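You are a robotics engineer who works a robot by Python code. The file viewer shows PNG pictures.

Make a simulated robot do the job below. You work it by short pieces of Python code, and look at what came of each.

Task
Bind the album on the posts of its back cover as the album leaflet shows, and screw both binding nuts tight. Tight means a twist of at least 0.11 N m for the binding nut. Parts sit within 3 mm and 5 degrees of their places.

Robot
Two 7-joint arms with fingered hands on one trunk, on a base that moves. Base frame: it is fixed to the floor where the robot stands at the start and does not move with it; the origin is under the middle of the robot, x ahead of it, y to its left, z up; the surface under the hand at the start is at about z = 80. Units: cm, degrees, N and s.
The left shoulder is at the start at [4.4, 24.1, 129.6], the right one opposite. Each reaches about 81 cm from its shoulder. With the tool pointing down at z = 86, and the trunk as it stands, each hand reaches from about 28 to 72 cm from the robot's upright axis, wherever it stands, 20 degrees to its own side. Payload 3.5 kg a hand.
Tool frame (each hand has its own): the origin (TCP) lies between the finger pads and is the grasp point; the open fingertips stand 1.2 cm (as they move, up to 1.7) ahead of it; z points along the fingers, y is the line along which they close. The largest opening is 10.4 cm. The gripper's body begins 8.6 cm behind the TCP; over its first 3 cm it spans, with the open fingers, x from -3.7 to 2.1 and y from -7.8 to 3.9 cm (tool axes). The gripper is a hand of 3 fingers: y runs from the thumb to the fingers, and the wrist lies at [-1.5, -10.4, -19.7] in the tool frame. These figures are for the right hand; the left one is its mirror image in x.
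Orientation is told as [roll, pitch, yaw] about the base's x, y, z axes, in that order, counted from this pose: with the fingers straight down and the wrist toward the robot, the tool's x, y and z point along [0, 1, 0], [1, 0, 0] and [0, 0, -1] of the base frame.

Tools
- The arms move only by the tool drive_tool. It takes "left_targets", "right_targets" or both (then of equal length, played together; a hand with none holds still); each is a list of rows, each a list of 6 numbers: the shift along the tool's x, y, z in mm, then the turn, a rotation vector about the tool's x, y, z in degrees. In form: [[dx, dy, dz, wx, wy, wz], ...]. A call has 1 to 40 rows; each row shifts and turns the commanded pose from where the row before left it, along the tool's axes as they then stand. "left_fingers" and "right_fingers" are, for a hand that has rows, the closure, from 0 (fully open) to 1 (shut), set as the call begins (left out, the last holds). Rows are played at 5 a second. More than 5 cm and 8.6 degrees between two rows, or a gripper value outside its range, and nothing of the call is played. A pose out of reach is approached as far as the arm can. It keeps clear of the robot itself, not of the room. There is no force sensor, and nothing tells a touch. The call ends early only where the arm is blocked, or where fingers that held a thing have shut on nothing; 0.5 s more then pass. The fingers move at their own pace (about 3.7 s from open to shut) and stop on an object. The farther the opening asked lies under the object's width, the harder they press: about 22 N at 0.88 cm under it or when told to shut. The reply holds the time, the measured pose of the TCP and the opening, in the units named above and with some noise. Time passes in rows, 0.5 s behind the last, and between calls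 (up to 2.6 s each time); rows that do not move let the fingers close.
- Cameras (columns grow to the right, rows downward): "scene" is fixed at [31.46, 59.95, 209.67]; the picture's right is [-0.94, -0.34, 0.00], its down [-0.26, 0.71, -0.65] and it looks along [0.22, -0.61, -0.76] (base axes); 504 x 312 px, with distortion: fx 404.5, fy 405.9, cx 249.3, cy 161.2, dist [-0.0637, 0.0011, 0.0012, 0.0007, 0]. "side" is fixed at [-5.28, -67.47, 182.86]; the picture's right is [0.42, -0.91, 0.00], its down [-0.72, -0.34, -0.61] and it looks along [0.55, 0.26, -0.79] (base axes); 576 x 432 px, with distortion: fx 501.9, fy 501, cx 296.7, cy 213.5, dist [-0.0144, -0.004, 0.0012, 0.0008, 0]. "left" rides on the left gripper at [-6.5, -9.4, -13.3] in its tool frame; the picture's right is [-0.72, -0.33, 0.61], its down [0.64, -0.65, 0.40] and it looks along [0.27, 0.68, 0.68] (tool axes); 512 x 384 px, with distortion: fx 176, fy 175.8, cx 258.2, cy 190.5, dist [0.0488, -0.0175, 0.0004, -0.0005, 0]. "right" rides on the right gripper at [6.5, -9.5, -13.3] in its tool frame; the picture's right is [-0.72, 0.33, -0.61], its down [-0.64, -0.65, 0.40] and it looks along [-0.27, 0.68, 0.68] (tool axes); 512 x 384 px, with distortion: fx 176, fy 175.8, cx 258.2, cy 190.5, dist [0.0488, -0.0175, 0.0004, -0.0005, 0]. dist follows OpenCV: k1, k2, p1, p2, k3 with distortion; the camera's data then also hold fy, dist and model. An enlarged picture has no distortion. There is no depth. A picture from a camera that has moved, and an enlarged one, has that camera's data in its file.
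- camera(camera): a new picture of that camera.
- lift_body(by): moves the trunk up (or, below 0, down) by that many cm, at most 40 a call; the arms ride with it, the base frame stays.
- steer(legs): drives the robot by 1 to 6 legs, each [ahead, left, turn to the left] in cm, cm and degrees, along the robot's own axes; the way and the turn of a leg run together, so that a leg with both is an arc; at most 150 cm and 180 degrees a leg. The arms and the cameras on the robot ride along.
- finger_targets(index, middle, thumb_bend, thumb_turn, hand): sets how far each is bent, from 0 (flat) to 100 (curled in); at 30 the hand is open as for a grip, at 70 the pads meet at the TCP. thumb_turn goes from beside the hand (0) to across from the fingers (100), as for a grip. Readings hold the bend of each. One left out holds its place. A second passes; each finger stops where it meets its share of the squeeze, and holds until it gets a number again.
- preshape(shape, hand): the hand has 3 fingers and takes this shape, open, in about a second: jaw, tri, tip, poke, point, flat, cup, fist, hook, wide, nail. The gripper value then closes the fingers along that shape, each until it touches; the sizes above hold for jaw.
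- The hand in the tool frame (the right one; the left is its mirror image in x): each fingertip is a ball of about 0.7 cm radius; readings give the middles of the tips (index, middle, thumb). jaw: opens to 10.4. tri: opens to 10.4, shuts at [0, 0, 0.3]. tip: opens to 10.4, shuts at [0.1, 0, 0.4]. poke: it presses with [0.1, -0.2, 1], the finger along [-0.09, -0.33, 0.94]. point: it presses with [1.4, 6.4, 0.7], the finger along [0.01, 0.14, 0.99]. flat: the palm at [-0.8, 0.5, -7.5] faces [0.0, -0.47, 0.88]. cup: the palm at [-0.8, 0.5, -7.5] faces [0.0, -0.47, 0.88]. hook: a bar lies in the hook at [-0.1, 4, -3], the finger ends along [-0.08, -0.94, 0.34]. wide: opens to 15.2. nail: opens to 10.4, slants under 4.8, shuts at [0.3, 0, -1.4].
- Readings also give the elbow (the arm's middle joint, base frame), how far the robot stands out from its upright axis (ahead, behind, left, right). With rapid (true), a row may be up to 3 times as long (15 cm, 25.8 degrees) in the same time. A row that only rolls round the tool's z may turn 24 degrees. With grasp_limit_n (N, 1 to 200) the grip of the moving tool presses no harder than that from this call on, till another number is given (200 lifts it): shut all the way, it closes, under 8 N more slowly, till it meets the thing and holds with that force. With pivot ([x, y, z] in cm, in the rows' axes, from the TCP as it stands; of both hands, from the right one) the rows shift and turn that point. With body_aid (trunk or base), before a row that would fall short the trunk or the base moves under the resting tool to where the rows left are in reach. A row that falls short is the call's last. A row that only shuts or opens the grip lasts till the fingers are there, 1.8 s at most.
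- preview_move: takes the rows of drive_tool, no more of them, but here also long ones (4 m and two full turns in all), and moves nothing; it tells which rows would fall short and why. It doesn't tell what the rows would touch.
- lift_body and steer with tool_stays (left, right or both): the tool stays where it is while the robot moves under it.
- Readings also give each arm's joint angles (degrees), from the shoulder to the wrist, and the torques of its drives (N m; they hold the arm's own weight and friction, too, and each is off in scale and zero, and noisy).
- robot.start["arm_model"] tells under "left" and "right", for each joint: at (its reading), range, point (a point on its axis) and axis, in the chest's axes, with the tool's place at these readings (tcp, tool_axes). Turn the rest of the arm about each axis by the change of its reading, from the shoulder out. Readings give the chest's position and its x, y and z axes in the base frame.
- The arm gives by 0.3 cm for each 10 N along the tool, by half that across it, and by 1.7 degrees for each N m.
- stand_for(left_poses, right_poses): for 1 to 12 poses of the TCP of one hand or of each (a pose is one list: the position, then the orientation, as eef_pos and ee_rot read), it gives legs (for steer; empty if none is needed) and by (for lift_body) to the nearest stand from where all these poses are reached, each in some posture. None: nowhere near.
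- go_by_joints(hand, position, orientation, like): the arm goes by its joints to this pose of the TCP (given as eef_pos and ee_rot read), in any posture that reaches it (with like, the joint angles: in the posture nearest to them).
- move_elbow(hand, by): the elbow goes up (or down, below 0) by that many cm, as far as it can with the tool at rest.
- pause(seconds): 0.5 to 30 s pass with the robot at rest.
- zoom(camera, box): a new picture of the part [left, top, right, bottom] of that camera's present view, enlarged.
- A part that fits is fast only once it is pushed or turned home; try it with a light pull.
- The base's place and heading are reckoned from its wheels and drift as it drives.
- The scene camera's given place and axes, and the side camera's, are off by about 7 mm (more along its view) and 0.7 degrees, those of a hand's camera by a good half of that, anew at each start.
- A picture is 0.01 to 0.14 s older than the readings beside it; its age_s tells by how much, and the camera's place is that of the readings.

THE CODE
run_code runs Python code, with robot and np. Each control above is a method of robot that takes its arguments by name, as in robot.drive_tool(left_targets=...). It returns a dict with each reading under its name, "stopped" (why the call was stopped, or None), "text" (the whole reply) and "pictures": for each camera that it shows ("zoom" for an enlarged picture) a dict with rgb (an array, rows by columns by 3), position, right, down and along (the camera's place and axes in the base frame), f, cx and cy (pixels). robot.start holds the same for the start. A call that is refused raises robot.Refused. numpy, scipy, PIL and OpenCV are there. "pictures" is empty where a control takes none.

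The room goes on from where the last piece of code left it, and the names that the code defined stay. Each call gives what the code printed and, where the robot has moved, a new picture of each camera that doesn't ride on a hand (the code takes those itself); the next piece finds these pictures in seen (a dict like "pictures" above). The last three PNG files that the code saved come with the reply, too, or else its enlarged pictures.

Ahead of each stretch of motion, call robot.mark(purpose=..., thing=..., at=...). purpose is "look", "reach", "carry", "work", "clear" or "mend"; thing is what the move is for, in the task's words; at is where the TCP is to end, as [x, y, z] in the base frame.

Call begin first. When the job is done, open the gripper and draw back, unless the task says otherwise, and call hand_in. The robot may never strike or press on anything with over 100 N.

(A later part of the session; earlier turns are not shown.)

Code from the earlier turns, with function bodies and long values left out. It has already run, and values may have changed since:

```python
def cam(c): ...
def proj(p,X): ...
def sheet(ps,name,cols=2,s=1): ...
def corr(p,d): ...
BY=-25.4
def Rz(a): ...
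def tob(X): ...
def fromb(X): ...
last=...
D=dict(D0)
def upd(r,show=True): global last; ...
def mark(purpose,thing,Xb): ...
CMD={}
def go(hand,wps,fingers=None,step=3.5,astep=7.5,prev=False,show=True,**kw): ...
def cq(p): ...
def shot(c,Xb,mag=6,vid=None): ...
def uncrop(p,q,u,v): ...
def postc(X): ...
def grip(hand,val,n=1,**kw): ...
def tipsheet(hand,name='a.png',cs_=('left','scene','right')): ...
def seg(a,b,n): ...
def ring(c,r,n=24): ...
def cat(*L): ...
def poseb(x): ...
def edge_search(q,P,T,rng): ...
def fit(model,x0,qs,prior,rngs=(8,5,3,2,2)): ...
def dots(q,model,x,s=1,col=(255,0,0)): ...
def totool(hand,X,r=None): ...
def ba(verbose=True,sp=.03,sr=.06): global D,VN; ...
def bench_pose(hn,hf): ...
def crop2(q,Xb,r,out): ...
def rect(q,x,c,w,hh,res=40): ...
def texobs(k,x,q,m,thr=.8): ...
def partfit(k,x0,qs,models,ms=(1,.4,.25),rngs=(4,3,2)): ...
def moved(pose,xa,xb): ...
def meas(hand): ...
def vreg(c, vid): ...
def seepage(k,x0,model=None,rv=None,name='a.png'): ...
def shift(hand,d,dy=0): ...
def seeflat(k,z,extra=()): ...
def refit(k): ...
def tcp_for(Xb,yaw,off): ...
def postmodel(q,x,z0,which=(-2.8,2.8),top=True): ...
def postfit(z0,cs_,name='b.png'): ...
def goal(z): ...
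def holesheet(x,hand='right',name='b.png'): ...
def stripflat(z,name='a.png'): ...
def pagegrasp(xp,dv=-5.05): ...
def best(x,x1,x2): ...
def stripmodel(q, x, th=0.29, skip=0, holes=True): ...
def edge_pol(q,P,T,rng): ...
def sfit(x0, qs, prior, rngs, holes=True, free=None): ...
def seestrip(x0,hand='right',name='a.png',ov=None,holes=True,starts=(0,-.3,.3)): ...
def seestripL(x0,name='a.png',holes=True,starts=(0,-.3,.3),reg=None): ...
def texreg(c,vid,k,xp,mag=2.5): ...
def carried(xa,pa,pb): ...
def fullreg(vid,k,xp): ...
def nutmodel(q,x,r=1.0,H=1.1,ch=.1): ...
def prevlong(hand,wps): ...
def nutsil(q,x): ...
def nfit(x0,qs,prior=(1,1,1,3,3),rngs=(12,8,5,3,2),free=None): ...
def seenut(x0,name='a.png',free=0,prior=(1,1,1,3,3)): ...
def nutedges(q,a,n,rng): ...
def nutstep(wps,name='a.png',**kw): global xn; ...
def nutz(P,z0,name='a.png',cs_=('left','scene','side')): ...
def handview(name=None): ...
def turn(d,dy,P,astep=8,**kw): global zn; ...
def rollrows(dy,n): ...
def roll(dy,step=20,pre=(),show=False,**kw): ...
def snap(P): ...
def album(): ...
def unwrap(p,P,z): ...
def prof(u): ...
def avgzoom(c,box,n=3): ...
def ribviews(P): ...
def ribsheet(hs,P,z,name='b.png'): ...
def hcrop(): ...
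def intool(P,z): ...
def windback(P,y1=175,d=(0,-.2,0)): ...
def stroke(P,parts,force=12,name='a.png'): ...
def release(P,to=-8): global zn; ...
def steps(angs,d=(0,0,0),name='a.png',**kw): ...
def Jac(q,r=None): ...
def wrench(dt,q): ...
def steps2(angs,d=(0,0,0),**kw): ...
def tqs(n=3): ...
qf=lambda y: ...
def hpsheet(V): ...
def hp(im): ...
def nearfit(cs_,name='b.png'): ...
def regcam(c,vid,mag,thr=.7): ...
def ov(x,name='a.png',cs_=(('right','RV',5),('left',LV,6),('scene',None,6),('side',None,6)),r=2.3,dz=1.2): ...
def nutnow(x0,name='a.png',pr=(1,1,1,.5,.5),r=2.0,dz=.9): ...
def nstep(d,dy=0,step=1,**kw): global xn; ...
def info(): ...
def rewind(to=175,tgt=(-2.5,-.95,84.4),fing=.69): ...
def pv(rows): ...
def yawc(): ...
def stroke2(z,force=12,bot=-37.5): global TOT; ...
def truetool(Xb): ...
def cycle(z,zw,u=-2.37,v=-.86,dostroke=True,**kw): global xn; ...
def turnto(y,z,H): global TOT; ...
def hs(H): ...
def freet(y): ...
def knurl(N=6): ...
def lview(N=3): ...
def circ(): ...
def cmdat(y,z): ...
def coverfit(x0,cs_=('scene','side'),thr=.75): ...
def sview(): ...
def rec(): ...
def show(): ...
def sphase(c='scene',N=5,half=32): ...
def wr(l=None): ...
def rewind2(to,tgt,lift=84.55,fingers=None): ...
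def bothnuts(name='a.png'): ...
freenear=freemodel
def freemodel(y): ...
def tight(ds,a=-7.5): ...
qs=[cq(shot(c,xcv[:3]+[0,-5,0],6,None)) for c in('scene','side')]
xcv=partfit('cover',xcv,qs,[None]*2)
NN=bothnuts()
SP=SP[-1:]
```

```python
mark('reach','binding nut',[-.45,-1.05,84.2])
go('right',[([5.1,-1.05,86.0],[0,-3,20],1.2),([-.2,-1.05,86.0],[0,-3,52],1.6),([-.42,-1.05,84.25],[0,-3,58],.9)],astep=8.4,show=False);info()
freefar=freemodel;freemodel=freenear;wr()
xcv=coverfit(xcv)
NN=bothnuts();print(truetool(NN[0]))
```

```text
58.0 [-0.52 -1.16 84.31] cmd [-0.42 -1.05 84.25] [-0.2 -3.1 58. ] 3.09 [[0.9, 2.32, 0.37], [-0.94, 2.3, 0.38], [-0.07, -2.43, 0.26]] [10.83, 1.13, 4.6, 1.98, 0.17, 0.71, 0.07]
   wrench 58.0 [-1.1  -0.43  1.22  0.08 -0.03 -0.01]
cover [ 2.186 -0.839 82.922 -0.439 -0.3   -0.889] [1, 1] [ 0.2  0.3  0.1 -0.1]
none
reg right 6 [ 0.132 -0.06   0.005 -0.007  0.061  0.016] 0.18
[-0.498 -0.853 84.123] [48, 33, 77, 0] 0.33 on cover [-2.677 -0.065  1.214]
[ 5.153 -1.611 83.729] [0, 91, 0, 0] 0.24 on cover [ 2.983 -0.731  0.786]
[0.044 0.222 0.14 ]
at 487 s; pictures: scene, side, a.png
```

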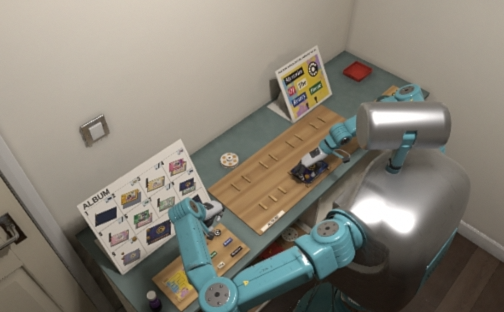

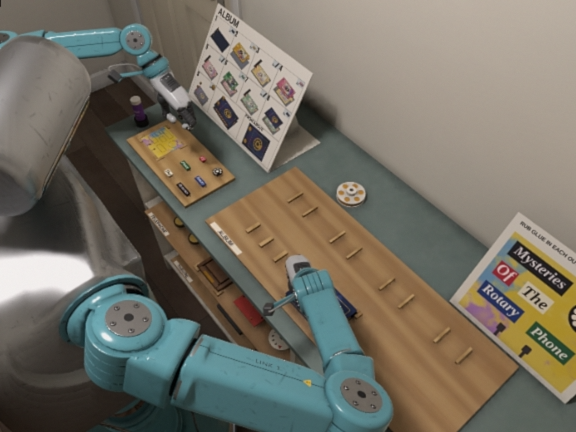

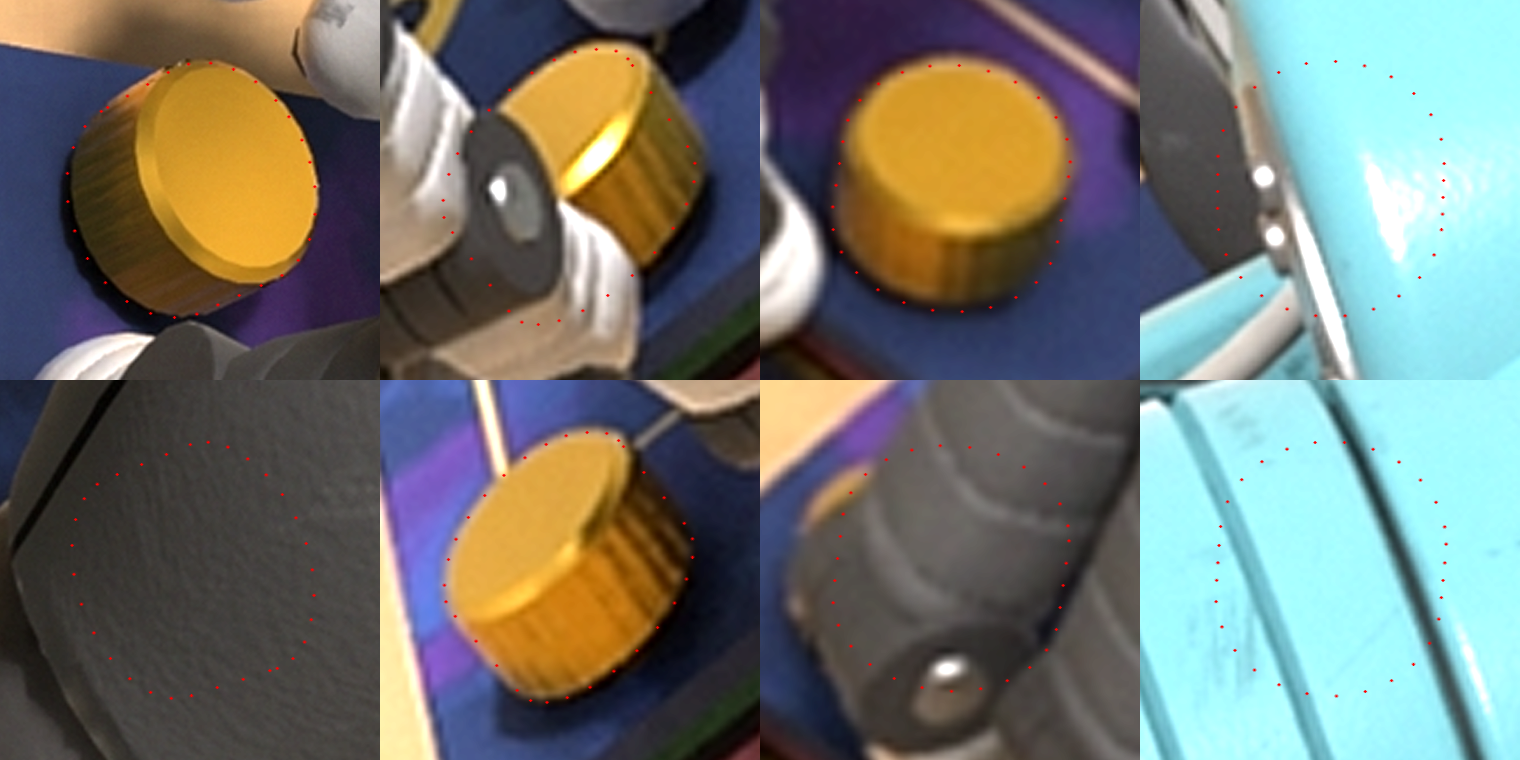

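```python
PCUR=np.r_[-.52,-.87,83.854];ZT=84.18
u,v=proj(corr(cam('left'),D['left']),fromb(np.r_[PCUR[:2],83.6]))[0];LBOX=[int(round(u-42.5)),int(round(v-32)),int(round(u-42.5))+85,int(round(v-32))+64]
def tight(ds,a=-7.5):
    for d in ds:
        go('right',[(*shift('right',d,a),1)],astep=7.6,show=False);c=circ();T=np.array(last['right_fingertips'])
        slip=T[2,0]-c[0]>.25 or T[2,0]>.2 or abs(c[0])>.38 or T[2,1]>-.95 or T[:2,1].min()<.6
        if slip:
            info();print('   centre',c);wr()
            print('SLIP -> open');upd(robot.drive_tool(right_targets=[[0]*6],right_fingers=.69),False);rec();wr();SP.append(sphase());return False
        rec();print('   centre',c);wr();SP.append(sphase())
    return True
mark('work','binding nut',[-.45,-1.0,84.15])
V=[];SP=[sphase()]
go('right',[(*shift('right',[.02,.07,-.09]),1)]*9,fingers=1.,grasp_limit_n=200,show=False);rec();print('   centre',circ());wr()
tight([[-.01,0,-.02],[-.01,.01,-.02],[-.01,.02,0]])
show();sheet(SP,'c.png',1)
```

```text
scene phase 13.4 amp 0.023 [-0.531 -0.827] [76]
58.0 [-0.65 -1.11 84.2 ] cmd [-0.4  -0.98 84.16] [-0.1 -2.9 57.9] 1.01 [[1.03, 1.16, 0.49], [-1.02, 1.16, 0.3], [0.0, -1.14, 0.27]] [11.41, 0.58, 5.05, 2.11, 0.16, 0.94, 0.03]
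   centre [0.005 0.238]
   wrench 58.0 [-0.47  0.35  1.77  0.07 -0.01  0.07]
50.5 [-0.63 -1.07 84.17] cmd [-0.41 -0.98 84.14] [-0.1 -2.6 50.8] 0.85 [[1.0, 0.98, 0.41], [-1.05, 1.12, 0.35], [-0.17, -1.27, 0.18]] [11.76, 0.24, 6.12, 2.3, -0.02, 1.15, 0.07]
   centre [-0.089  0.117]
   wrench 50.5 [0.4  0.85 3.27 0.03 0.04 0.03]
   scene phase 1.3 amp 0.024 [-0.403 -0.839] [37]
43.0 [-0.62 -1.08 84.17] cmd [-0.42 -0.97 84.12] [-0.2 -2.9 42.9] 0.83 [[1.0, 0.98, 0.41], [-0.97, 1.14, 0.35], [-0.34, -1.25, 0.16]] [10.59, 0.22, 6.4, 3.88, -0.3, 1.51, 0.29]
   centre [-0.063  0.101]
   wrench 43.0 [-0.7   2.51  4.59  0.03 -0.12 -0.2 ]
   scene phase 4.6 amp 0.060 [-0.403 -0.846] [44]
35.5 [-0.54 -0.95 84.17] cmd [-0.43 -0.95 84.12] [-0.3 -2.9 35.6] 0.83 [[1.03, 0.94, 0.44], [-0.97, 1.14, 0.35], [-0.34, -1.25, 0.16]] [10.35, 0.48, 6.1, 3.81, -0.45, 1.07, 0.29]
   centre [-0.064  0.101]
   wrench 35.5 [-1.17  1.36  4.73 -0.   -0.13 -0.26]
   scene phase 1.6 amp 0.071 [-0.389 -0.825] [41]
at 491 s; pictures: scene, side, a.png, b.png, c.png
```

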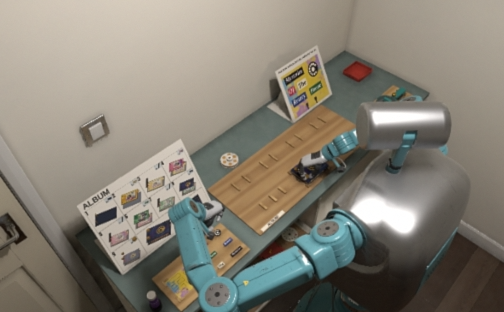

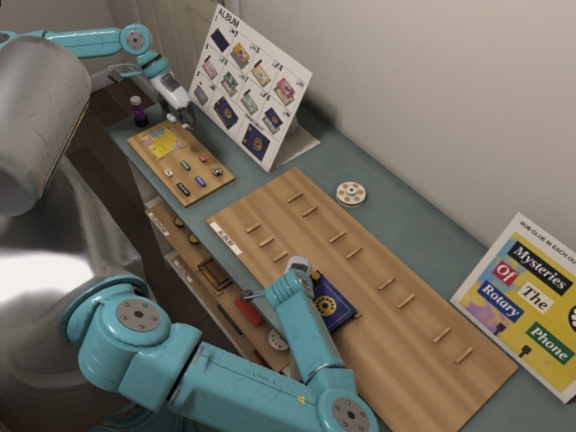

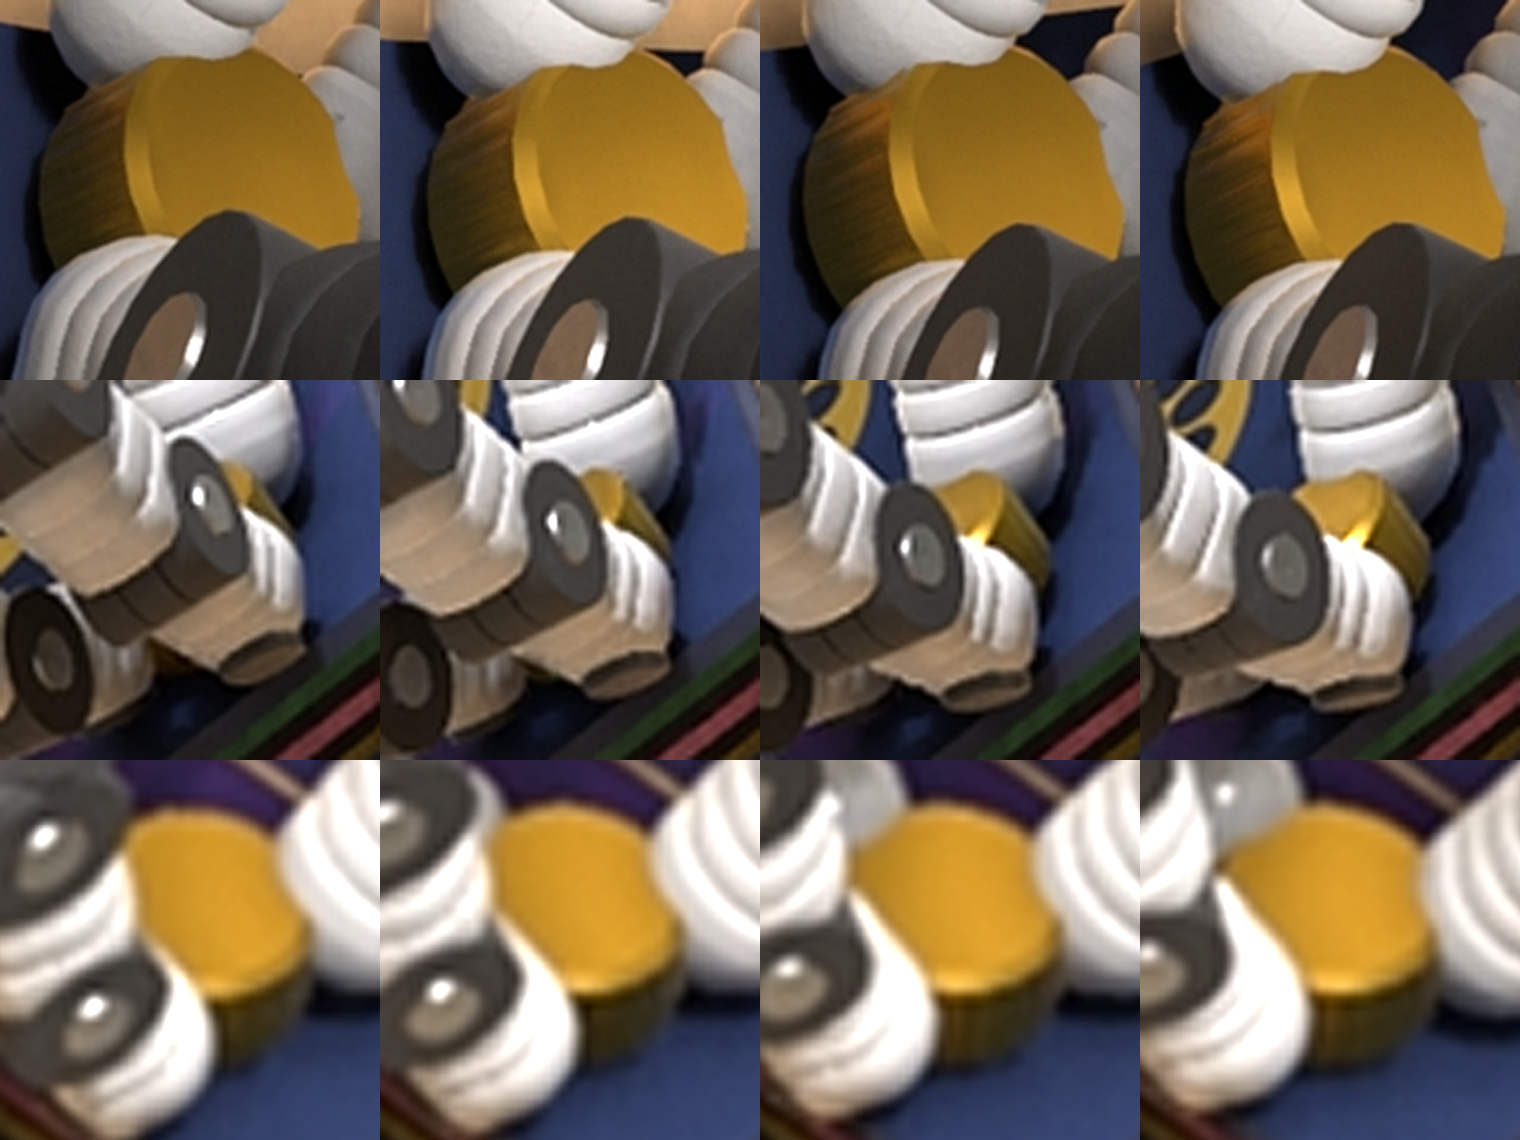

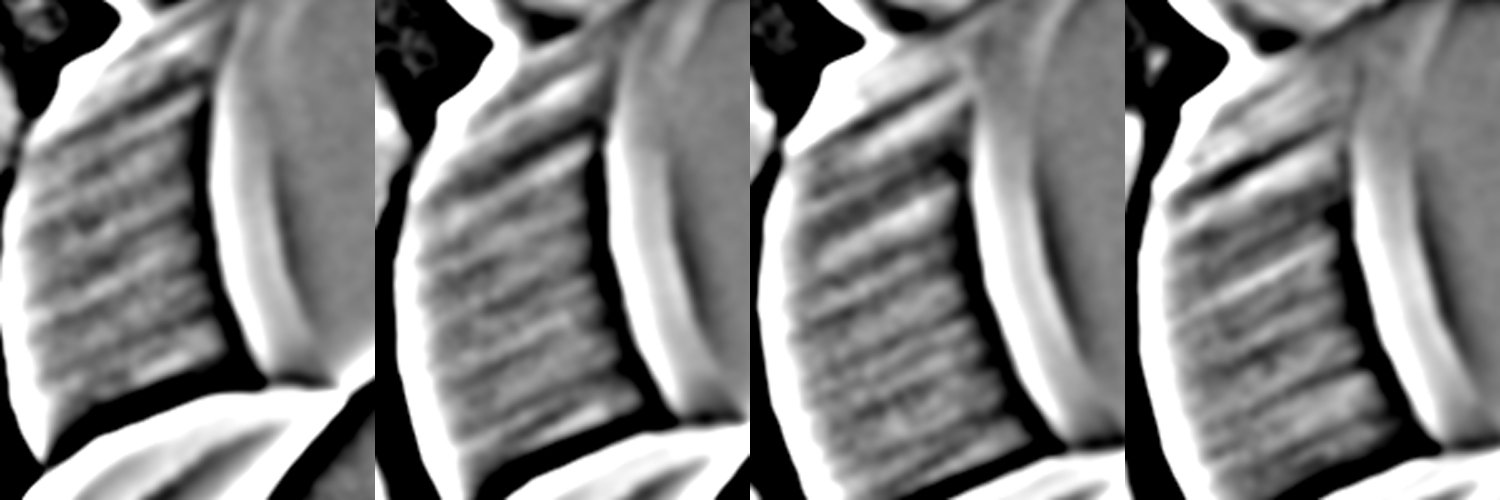

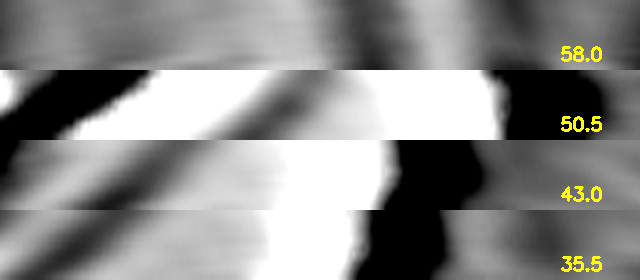

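```python
SP=SP[-1:]
if tight([[0,.0,-.1],[0,.02,-.05]]):
    mark('clear','binding nut',tob(CMD['right'][0]))
    upd(robot.drive_tool(right_targets=[[0]*6],right_fingers=.67),False);rec();wr();SP.append(sphase())
show();sheet(SP,'c.png',1)
```

```text
28.0 [-0.55 -0.8  84.19] cmd [-0.43 -0.95 84.02] [ 0.1 -3.  28.1] 0.86 [[0.84, 0.85, 0.28], [-0.99, 1.19, 0.45], [-0.34, -1.25, 0.16]] [10.68, 1.54, 6.31, 2.65, -0.72, 0.65, 0.24]
   centre [-0.25   0.081]
   wrench 28.0 [ 0.71 -0.12  3.65  0.05 -0.06 -0.23]
   scene phase 11.6 amp 0.032 [-0.35  -0.799] [44]
20.5 [-0.65 -0.79 84.13] cmd [-0.43 -0.93 83.97] [ 0.  -3.2 20.9] 0.89 [[0.84, 0.85, 0.28], [-0.99, 1.19, 0.45], [-0.39, -1.24, 0.18]] [10.62, 2.66, 5.99, 2.83, -0.82, 0.42, 0.35]
   centre [-0.249  0.084]
   wrench 20.5 [-0.09 -1.03  4.26  0.12 -0.08 -0.34]
   scene phase 4.4 amp 0.019 [-0.336 -0.803] [47]
20.5 [-0.59 -0.94 83.96] cmd [-0.43 -0.93 83.97] [-0.1 -3.3 20.3] 3.31 [[0.88, 2.36, 0.39], [-0.84, 2.33, 0.4], [-0.01, -2.51, 0.27]] [9.02, 2.9, 4.45, 2.79, -0.42, 0.38, 0.1]
   wrench 20.5 [-1.68 -1.48  1.63  0.14 -0.1  -0.05]
   scene phase 10.3 amp 0.026 [-0.448 -0.854] [76]
at 495 s; pictures: scene, side, a.png, b.png, c.png
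```

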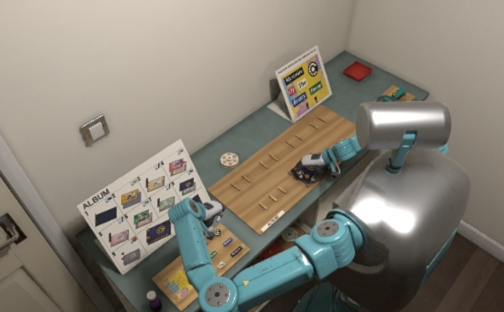

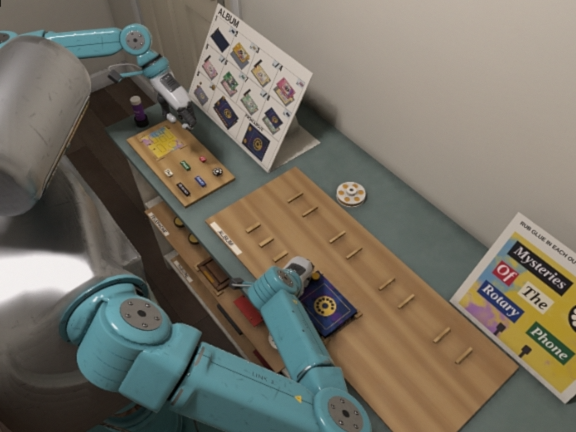

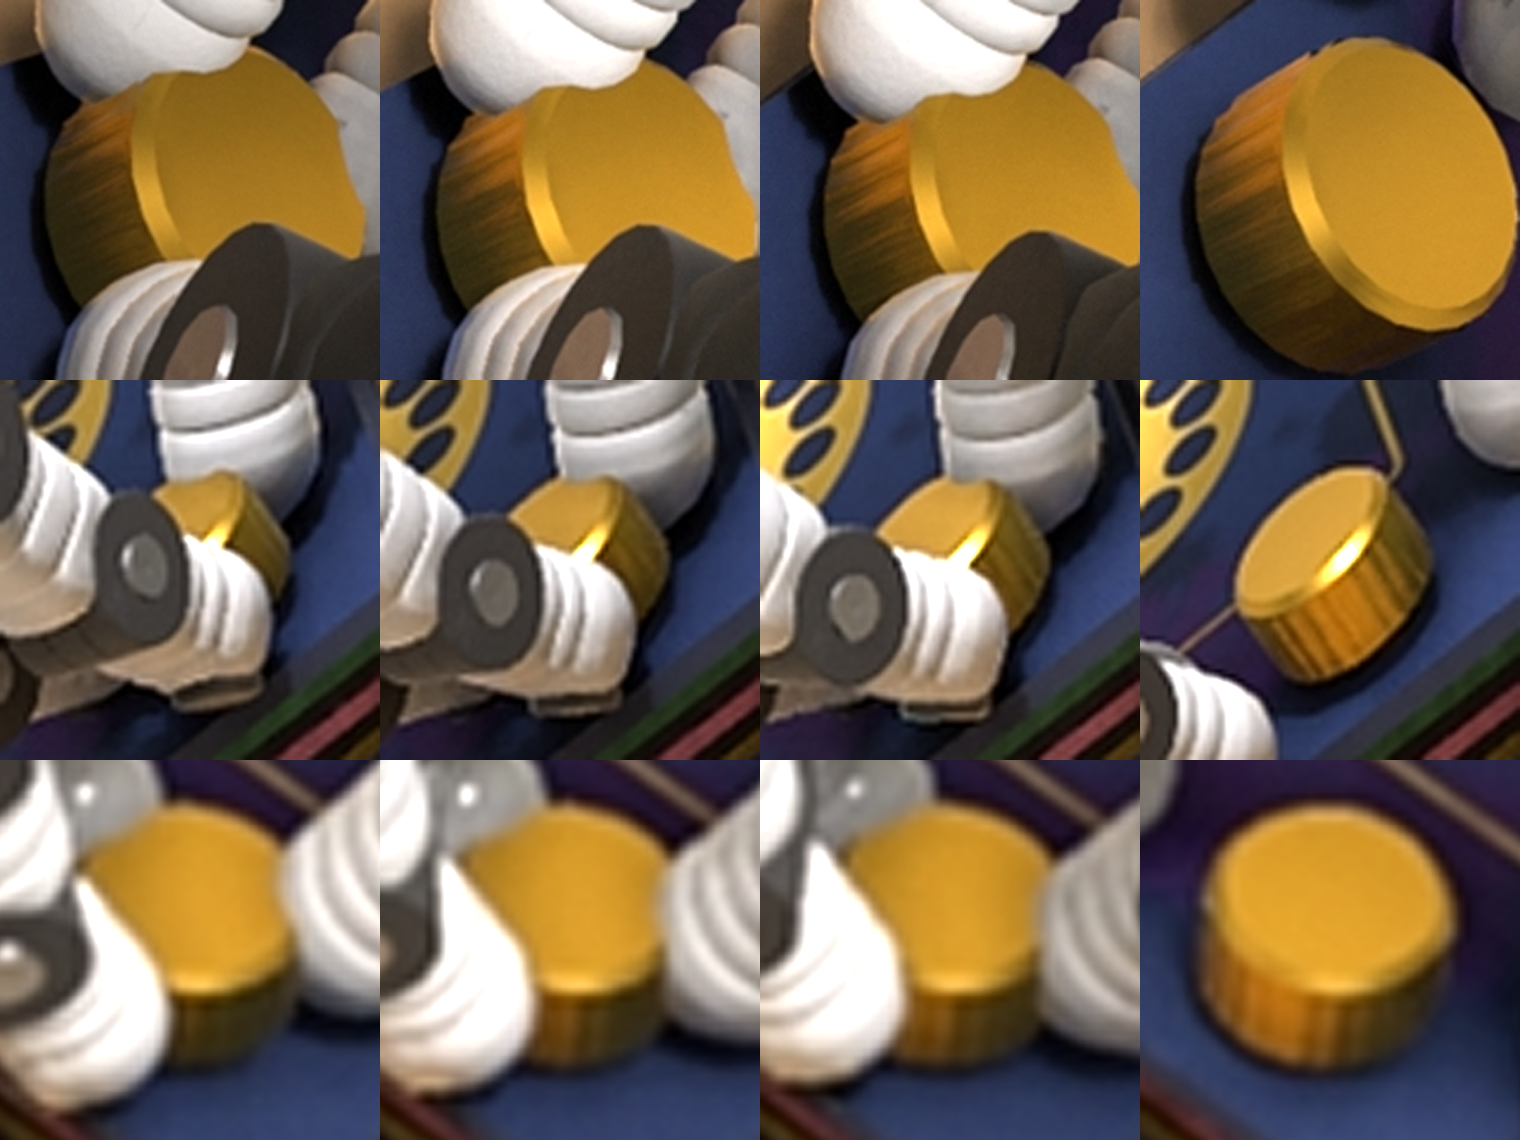

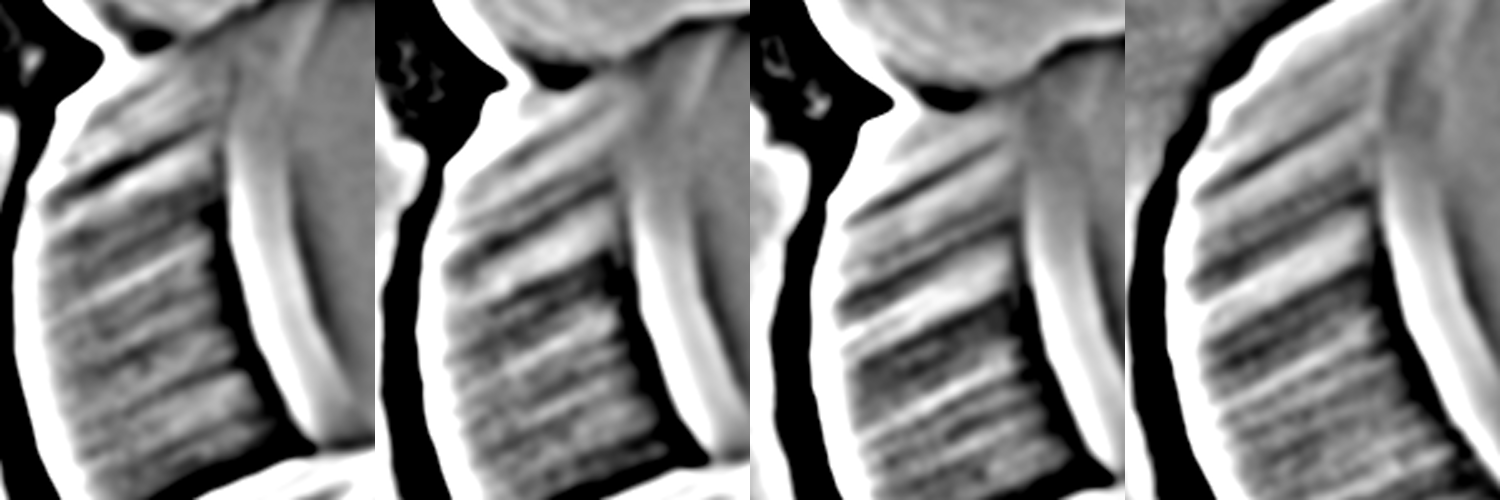

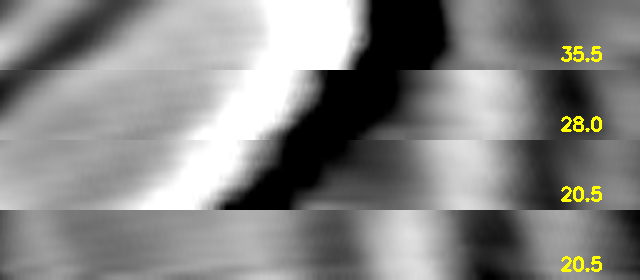

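```python
mark('reach','binding nut',[5.15,-1.05,84.2])
go('right',[([-.35,-.95,86.0],[0,-3,27],1.2),([5.0,-1.05,86.0],[0,-3,52],1.6),([5.27,-1.08,84.22],[0,-3,58],.9)],fingers=.69,astep=8.4,show=False);info()
freemodel=freefar;wr()
qs=[cq(shot(c,xcv[:3]+[0,-5,0],6,None)) for c in('scene','side')]
xcv=partfit('cover',xcv,qs,[None]*2)
NN=bothnuts();tt=truetool(np.r_[NN[1][:2],84.17]);print(tt)
sheet([V[0][0],hcrop()],'b.png',2)
```

```text
58.0 [ 5.07 -1.03 84.21] cmd [ 5.27 -1.08 84.22] [ 0.1 -3.1 57.6] 3.11 [[0.93, 2.21, 0.37], [-0.88, 2.3, 0.38], [0.14, -2.4, 0.32]] [11.69, 0.76, 5.15, 1.43, 0.12, 0.51, 0.09]
   wrench 58.0 [-0.53 -0.53  0.3  -0.01  0.04 -0.03]
cover tex [ 2.265 -0.898 82.936 -0.36  -0.234 -1.181] fin [ 2.265 -0.898 82.936 -0.366 -0.259 -1.184] n [7, 4] med 0.16 []
reg left 6 [-0.026 -0.036 -0.004  0.01  -0.117 -0.003] 0.29
reg right 7 [ 0.04   0.127  0.115 -0.018  0.055  0.021] 0.1
[-0.447 -0.903 84.178] [47, 73, 70, 1] 0.23 on cover [-2.706 -0.07   1.254]
[ 5.172 -0.999 84.156] [47, 36, 71, 0] 0.37 on cover [ 2.913 -0.049  1.207]
[0.007 0.201 0.025]
at 497 s; pictures: scene, side, a.png, b.png
```

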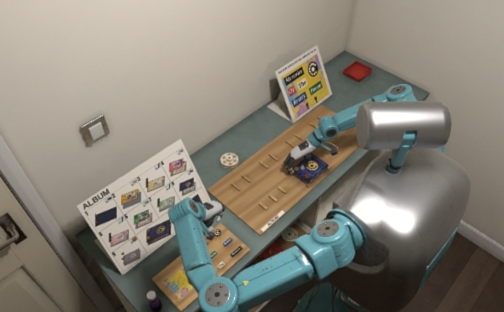

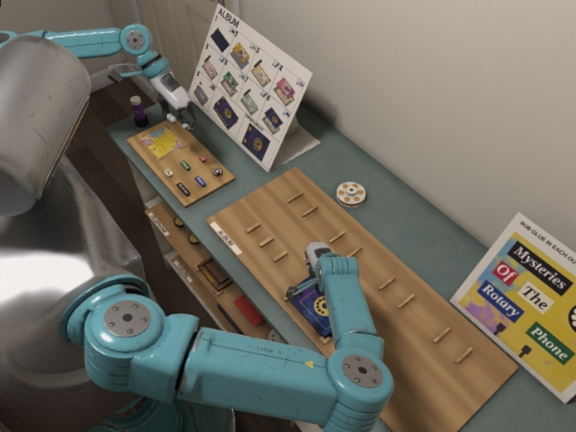

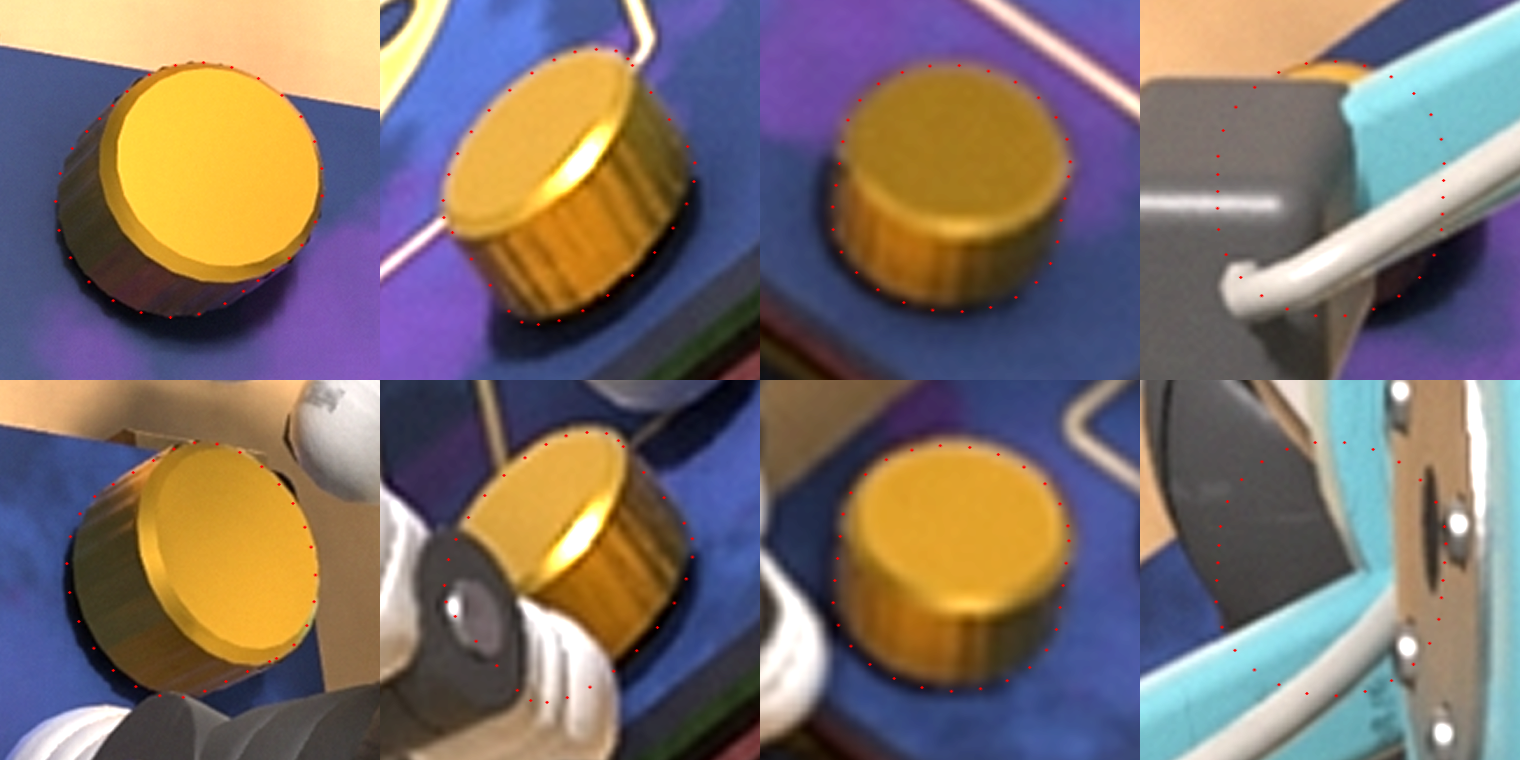

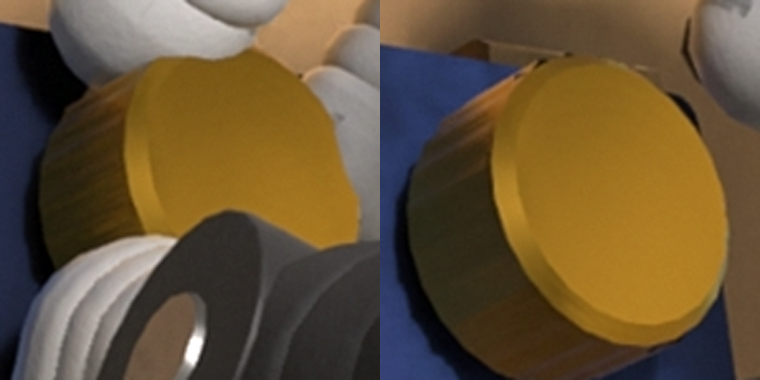

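```python
PCUR=np.r_[NN[1][:2],83.854];ZT=84.17
u,v=proj(corr(cam('left'),D['left']),fromb(np.r_[PCUR[:2],83.6]))[0];LBOX=[int(round(u-42.5)),int(round(v-32)),int(round(u-42.5))+85,int(round(v-32))+64]
mark('work','binding nut',[5.15,-1.05,84.12])
V=[];SP=[sphase()]
go('right',[(*shift('right',[.025,.04,-.09]),1)]*9,fingers=1.,grasp_limit_n=200,show=False);rec();print('   centre',circ());wr()
def fb(dz=0):
    ex=(Rz(-BY)@CMD['right'][1])[:,0];return np.clip(.6*(circ()[0]+.06),-.1,.1)*ex+[-.01,.01,dz]
for dz in(-.02,-.02,0):
    OK=tight([fb(dz)])
    if not OK: break
show();sheet(SP,'c.png',1)
```

```text
scene phase 6.3 amp 0.026 [ 5.122 -1.012] [73]
58.0 [ 4.93 -1.14 84.06] cmd [ 5.29 -1.04 84.13] [ 0.2 -2.6 58.1] 0.97 [[0.84, 1.16, 0.29], [-1.02, 1.35, 0.45], [-0.06, -1.12, 0.18]] [12.52, 0.61, 6.12, 1.02, 0.04, 1.18, 0.1]
   centre [-0.193  0.25 ]
   wrench 58.0 [ 2.3   1.03  0.    0.05  0.02 -0.07]
50.5 [ 4.85 -1.12 83.95] cmd [ 5.35 -1.07 84.11] [ 0.3 -2.5 50.5] 0.89 [[0.84, 1.16, 0.29], [-0.99, 1.33, 0.39], [-0.18, -1.14, 0.16]] [12.29, 1.27, 6.63, 0.77, -0.51, 1.15, 0.04]
   centre [-0.169  0.231]
   wrench 50.5 [ 4.2   0.89 -0.78  0.03 -0.06 -0.09]
   scene phase 5.2 amp 0.029 [ 5.169 -0.904] [36]
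43.0 [ 4.88 -1.09 83.95] cmd [ 5.39 -1.1  84.09] [ 0.1 -2.4 43.1] 0.89 [[0.84, 1.16, 0.29], [-0.93, 1.27, 0.41], [-0.34, -1.1, 0.25]] [12.38, 1.37, 6.91, 1.24, -0.66, 0.99, 0.09]
   centre [-0.107  0.216]
   wrench 43.0 [ 3.52  0.49  0.69  0.02 -0.08 -0.12]
   scene phase 8.6 amp 0.053 [ 5.173 -0.89 ] [41]
35.5 [ 4.77 -0.84 83.98] cmd [ 5.4  -1.11 84.09] [ 0.  -2.7 35.9] 0.86 [[0.9, 1.04, 0.3], [-0.93, 1.27, 0.41], [-0.53, -1.07, 0.2]] [12.37, 2.27, 6.71, 0.39, -0.97, 0.48, 0.15]
   centre [-0.135  0.202]
   wrench 35.5 [ 4.65 -0.78 -0.38  0.02 -0.08 -0.26]
   scene phase 3.4 amp 0.033 [ 5.161 -0.898] [39]
at 502 s; pictures: scene, side, a.png, b.png, c.png
```

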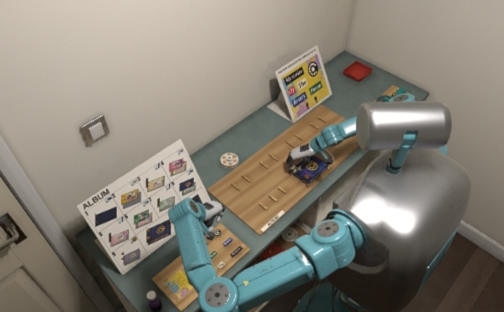

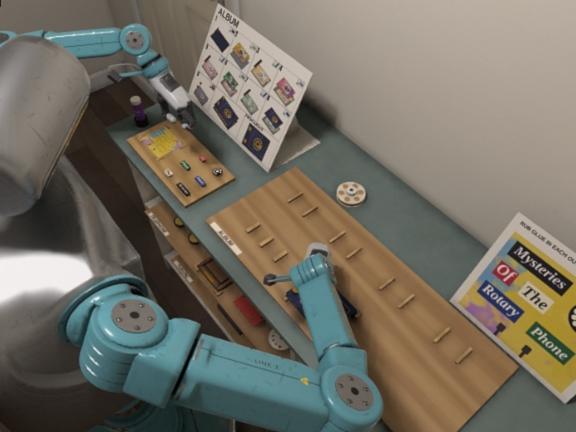

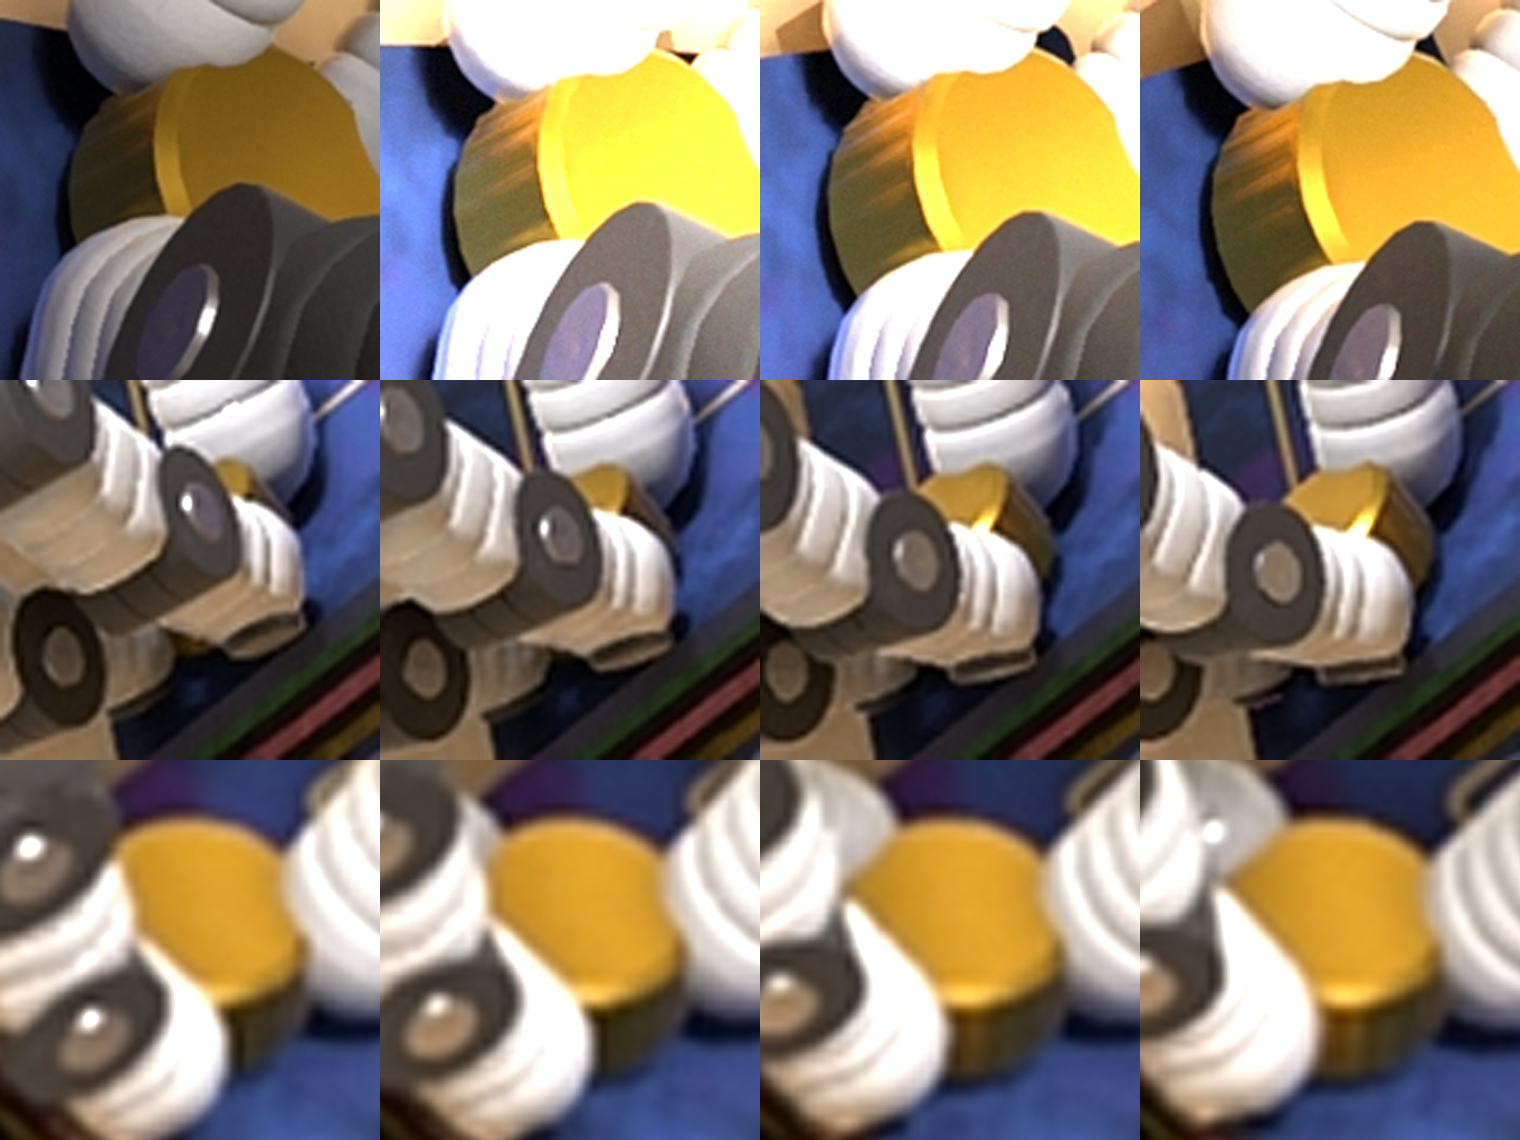

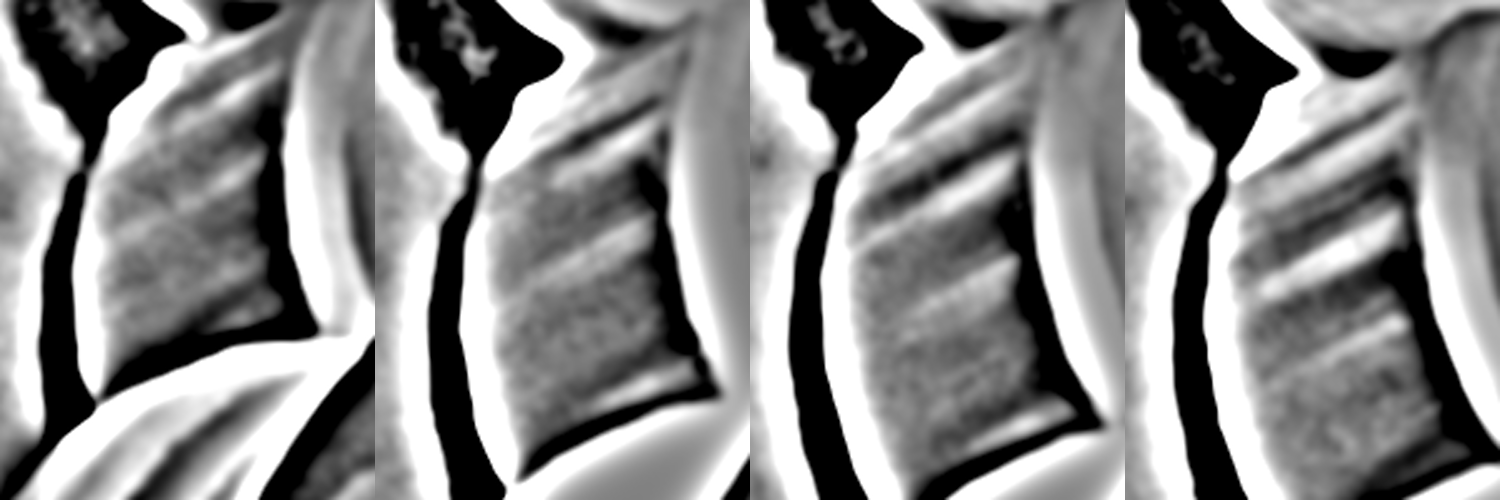

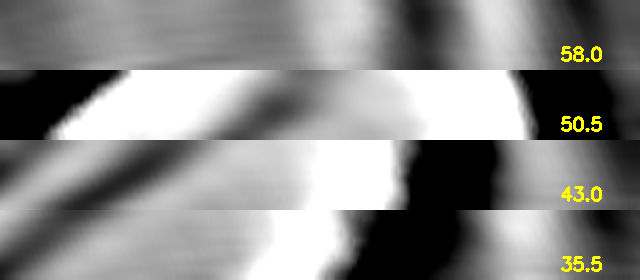

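```python
SP=SP[-1:]
OK=tight([[-.12,-.03,0],[-.06,0,0]])
if OK:
    mark('clear','binding nut',tob(CMD['right'][0]))
    upd(robot.drive_tool(right_targets=[[0]*6],right_fingers=.67),False);rec();wr();SP.append(sphase())
show();sheet(SP,'c.png',1)
```

```text
28.0 [ 4.77 -0.82 83.99] cmd [ 5.28 -1.14 84.09] [ 0.3 -2.8 28.5] 0.85 [[0.9, 1.04, 0.3], [-0.97, 1.35, 0.35], [-0.38, -1.09, 0.23]] [11.56, 3.88, 6.06, 0.91, -0.7, 0.08, 0.17]
   centre [-0.192  0.247]
   wrench 28.0 [ 0.76 -3.38  1.79  0.11 -0.07 -0.25]
   scene phase 12.1 amp 0.023 [ 5.212 -0.899] [43]
20.5 [ 4.77 -0.81 83.98] cmd [ 5.22 -1.14 84.09] [ 0.2 -2.5 21. ] 0.85 [[0.9, 1.04, 0.3], [-0.97, 1.35, 0.35], [-0.38, -1.09, 0.23]] [11.42, 3.38, 5.66, 0.76, -0.76, -0.26, 0.18]
   centre [-0.192  0.247]
   wrench 20.5 [ 1.01 -3.25  0.66  0.04 -0.06 -0.31]
   scene phase 6.5 amp 0.023 [ 5.262 -0.867] [51]
20.5 [ 5.13 -1.2  84.02] cmd [ 5.22 -1.14 84.09] [ 0.  -2.6 20.5] 3.99 [[0.96, 2.5, 0.39], [-0.9, 2.42, 0.31], [0.16, -3.05, 0.18]] [10.26, 2.0, 4.18, 2.59, -0.05, 0.31, 0.0]
   wrench 20.5 [-2.96 -1.37  0.69  0.07 -0.05  0.04]
   scene phase 8.5 amp 0.026 [ 5.112 -0.974] [72]
at 505 s; pictures: scene, side, a.png, b.png, c.png
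```

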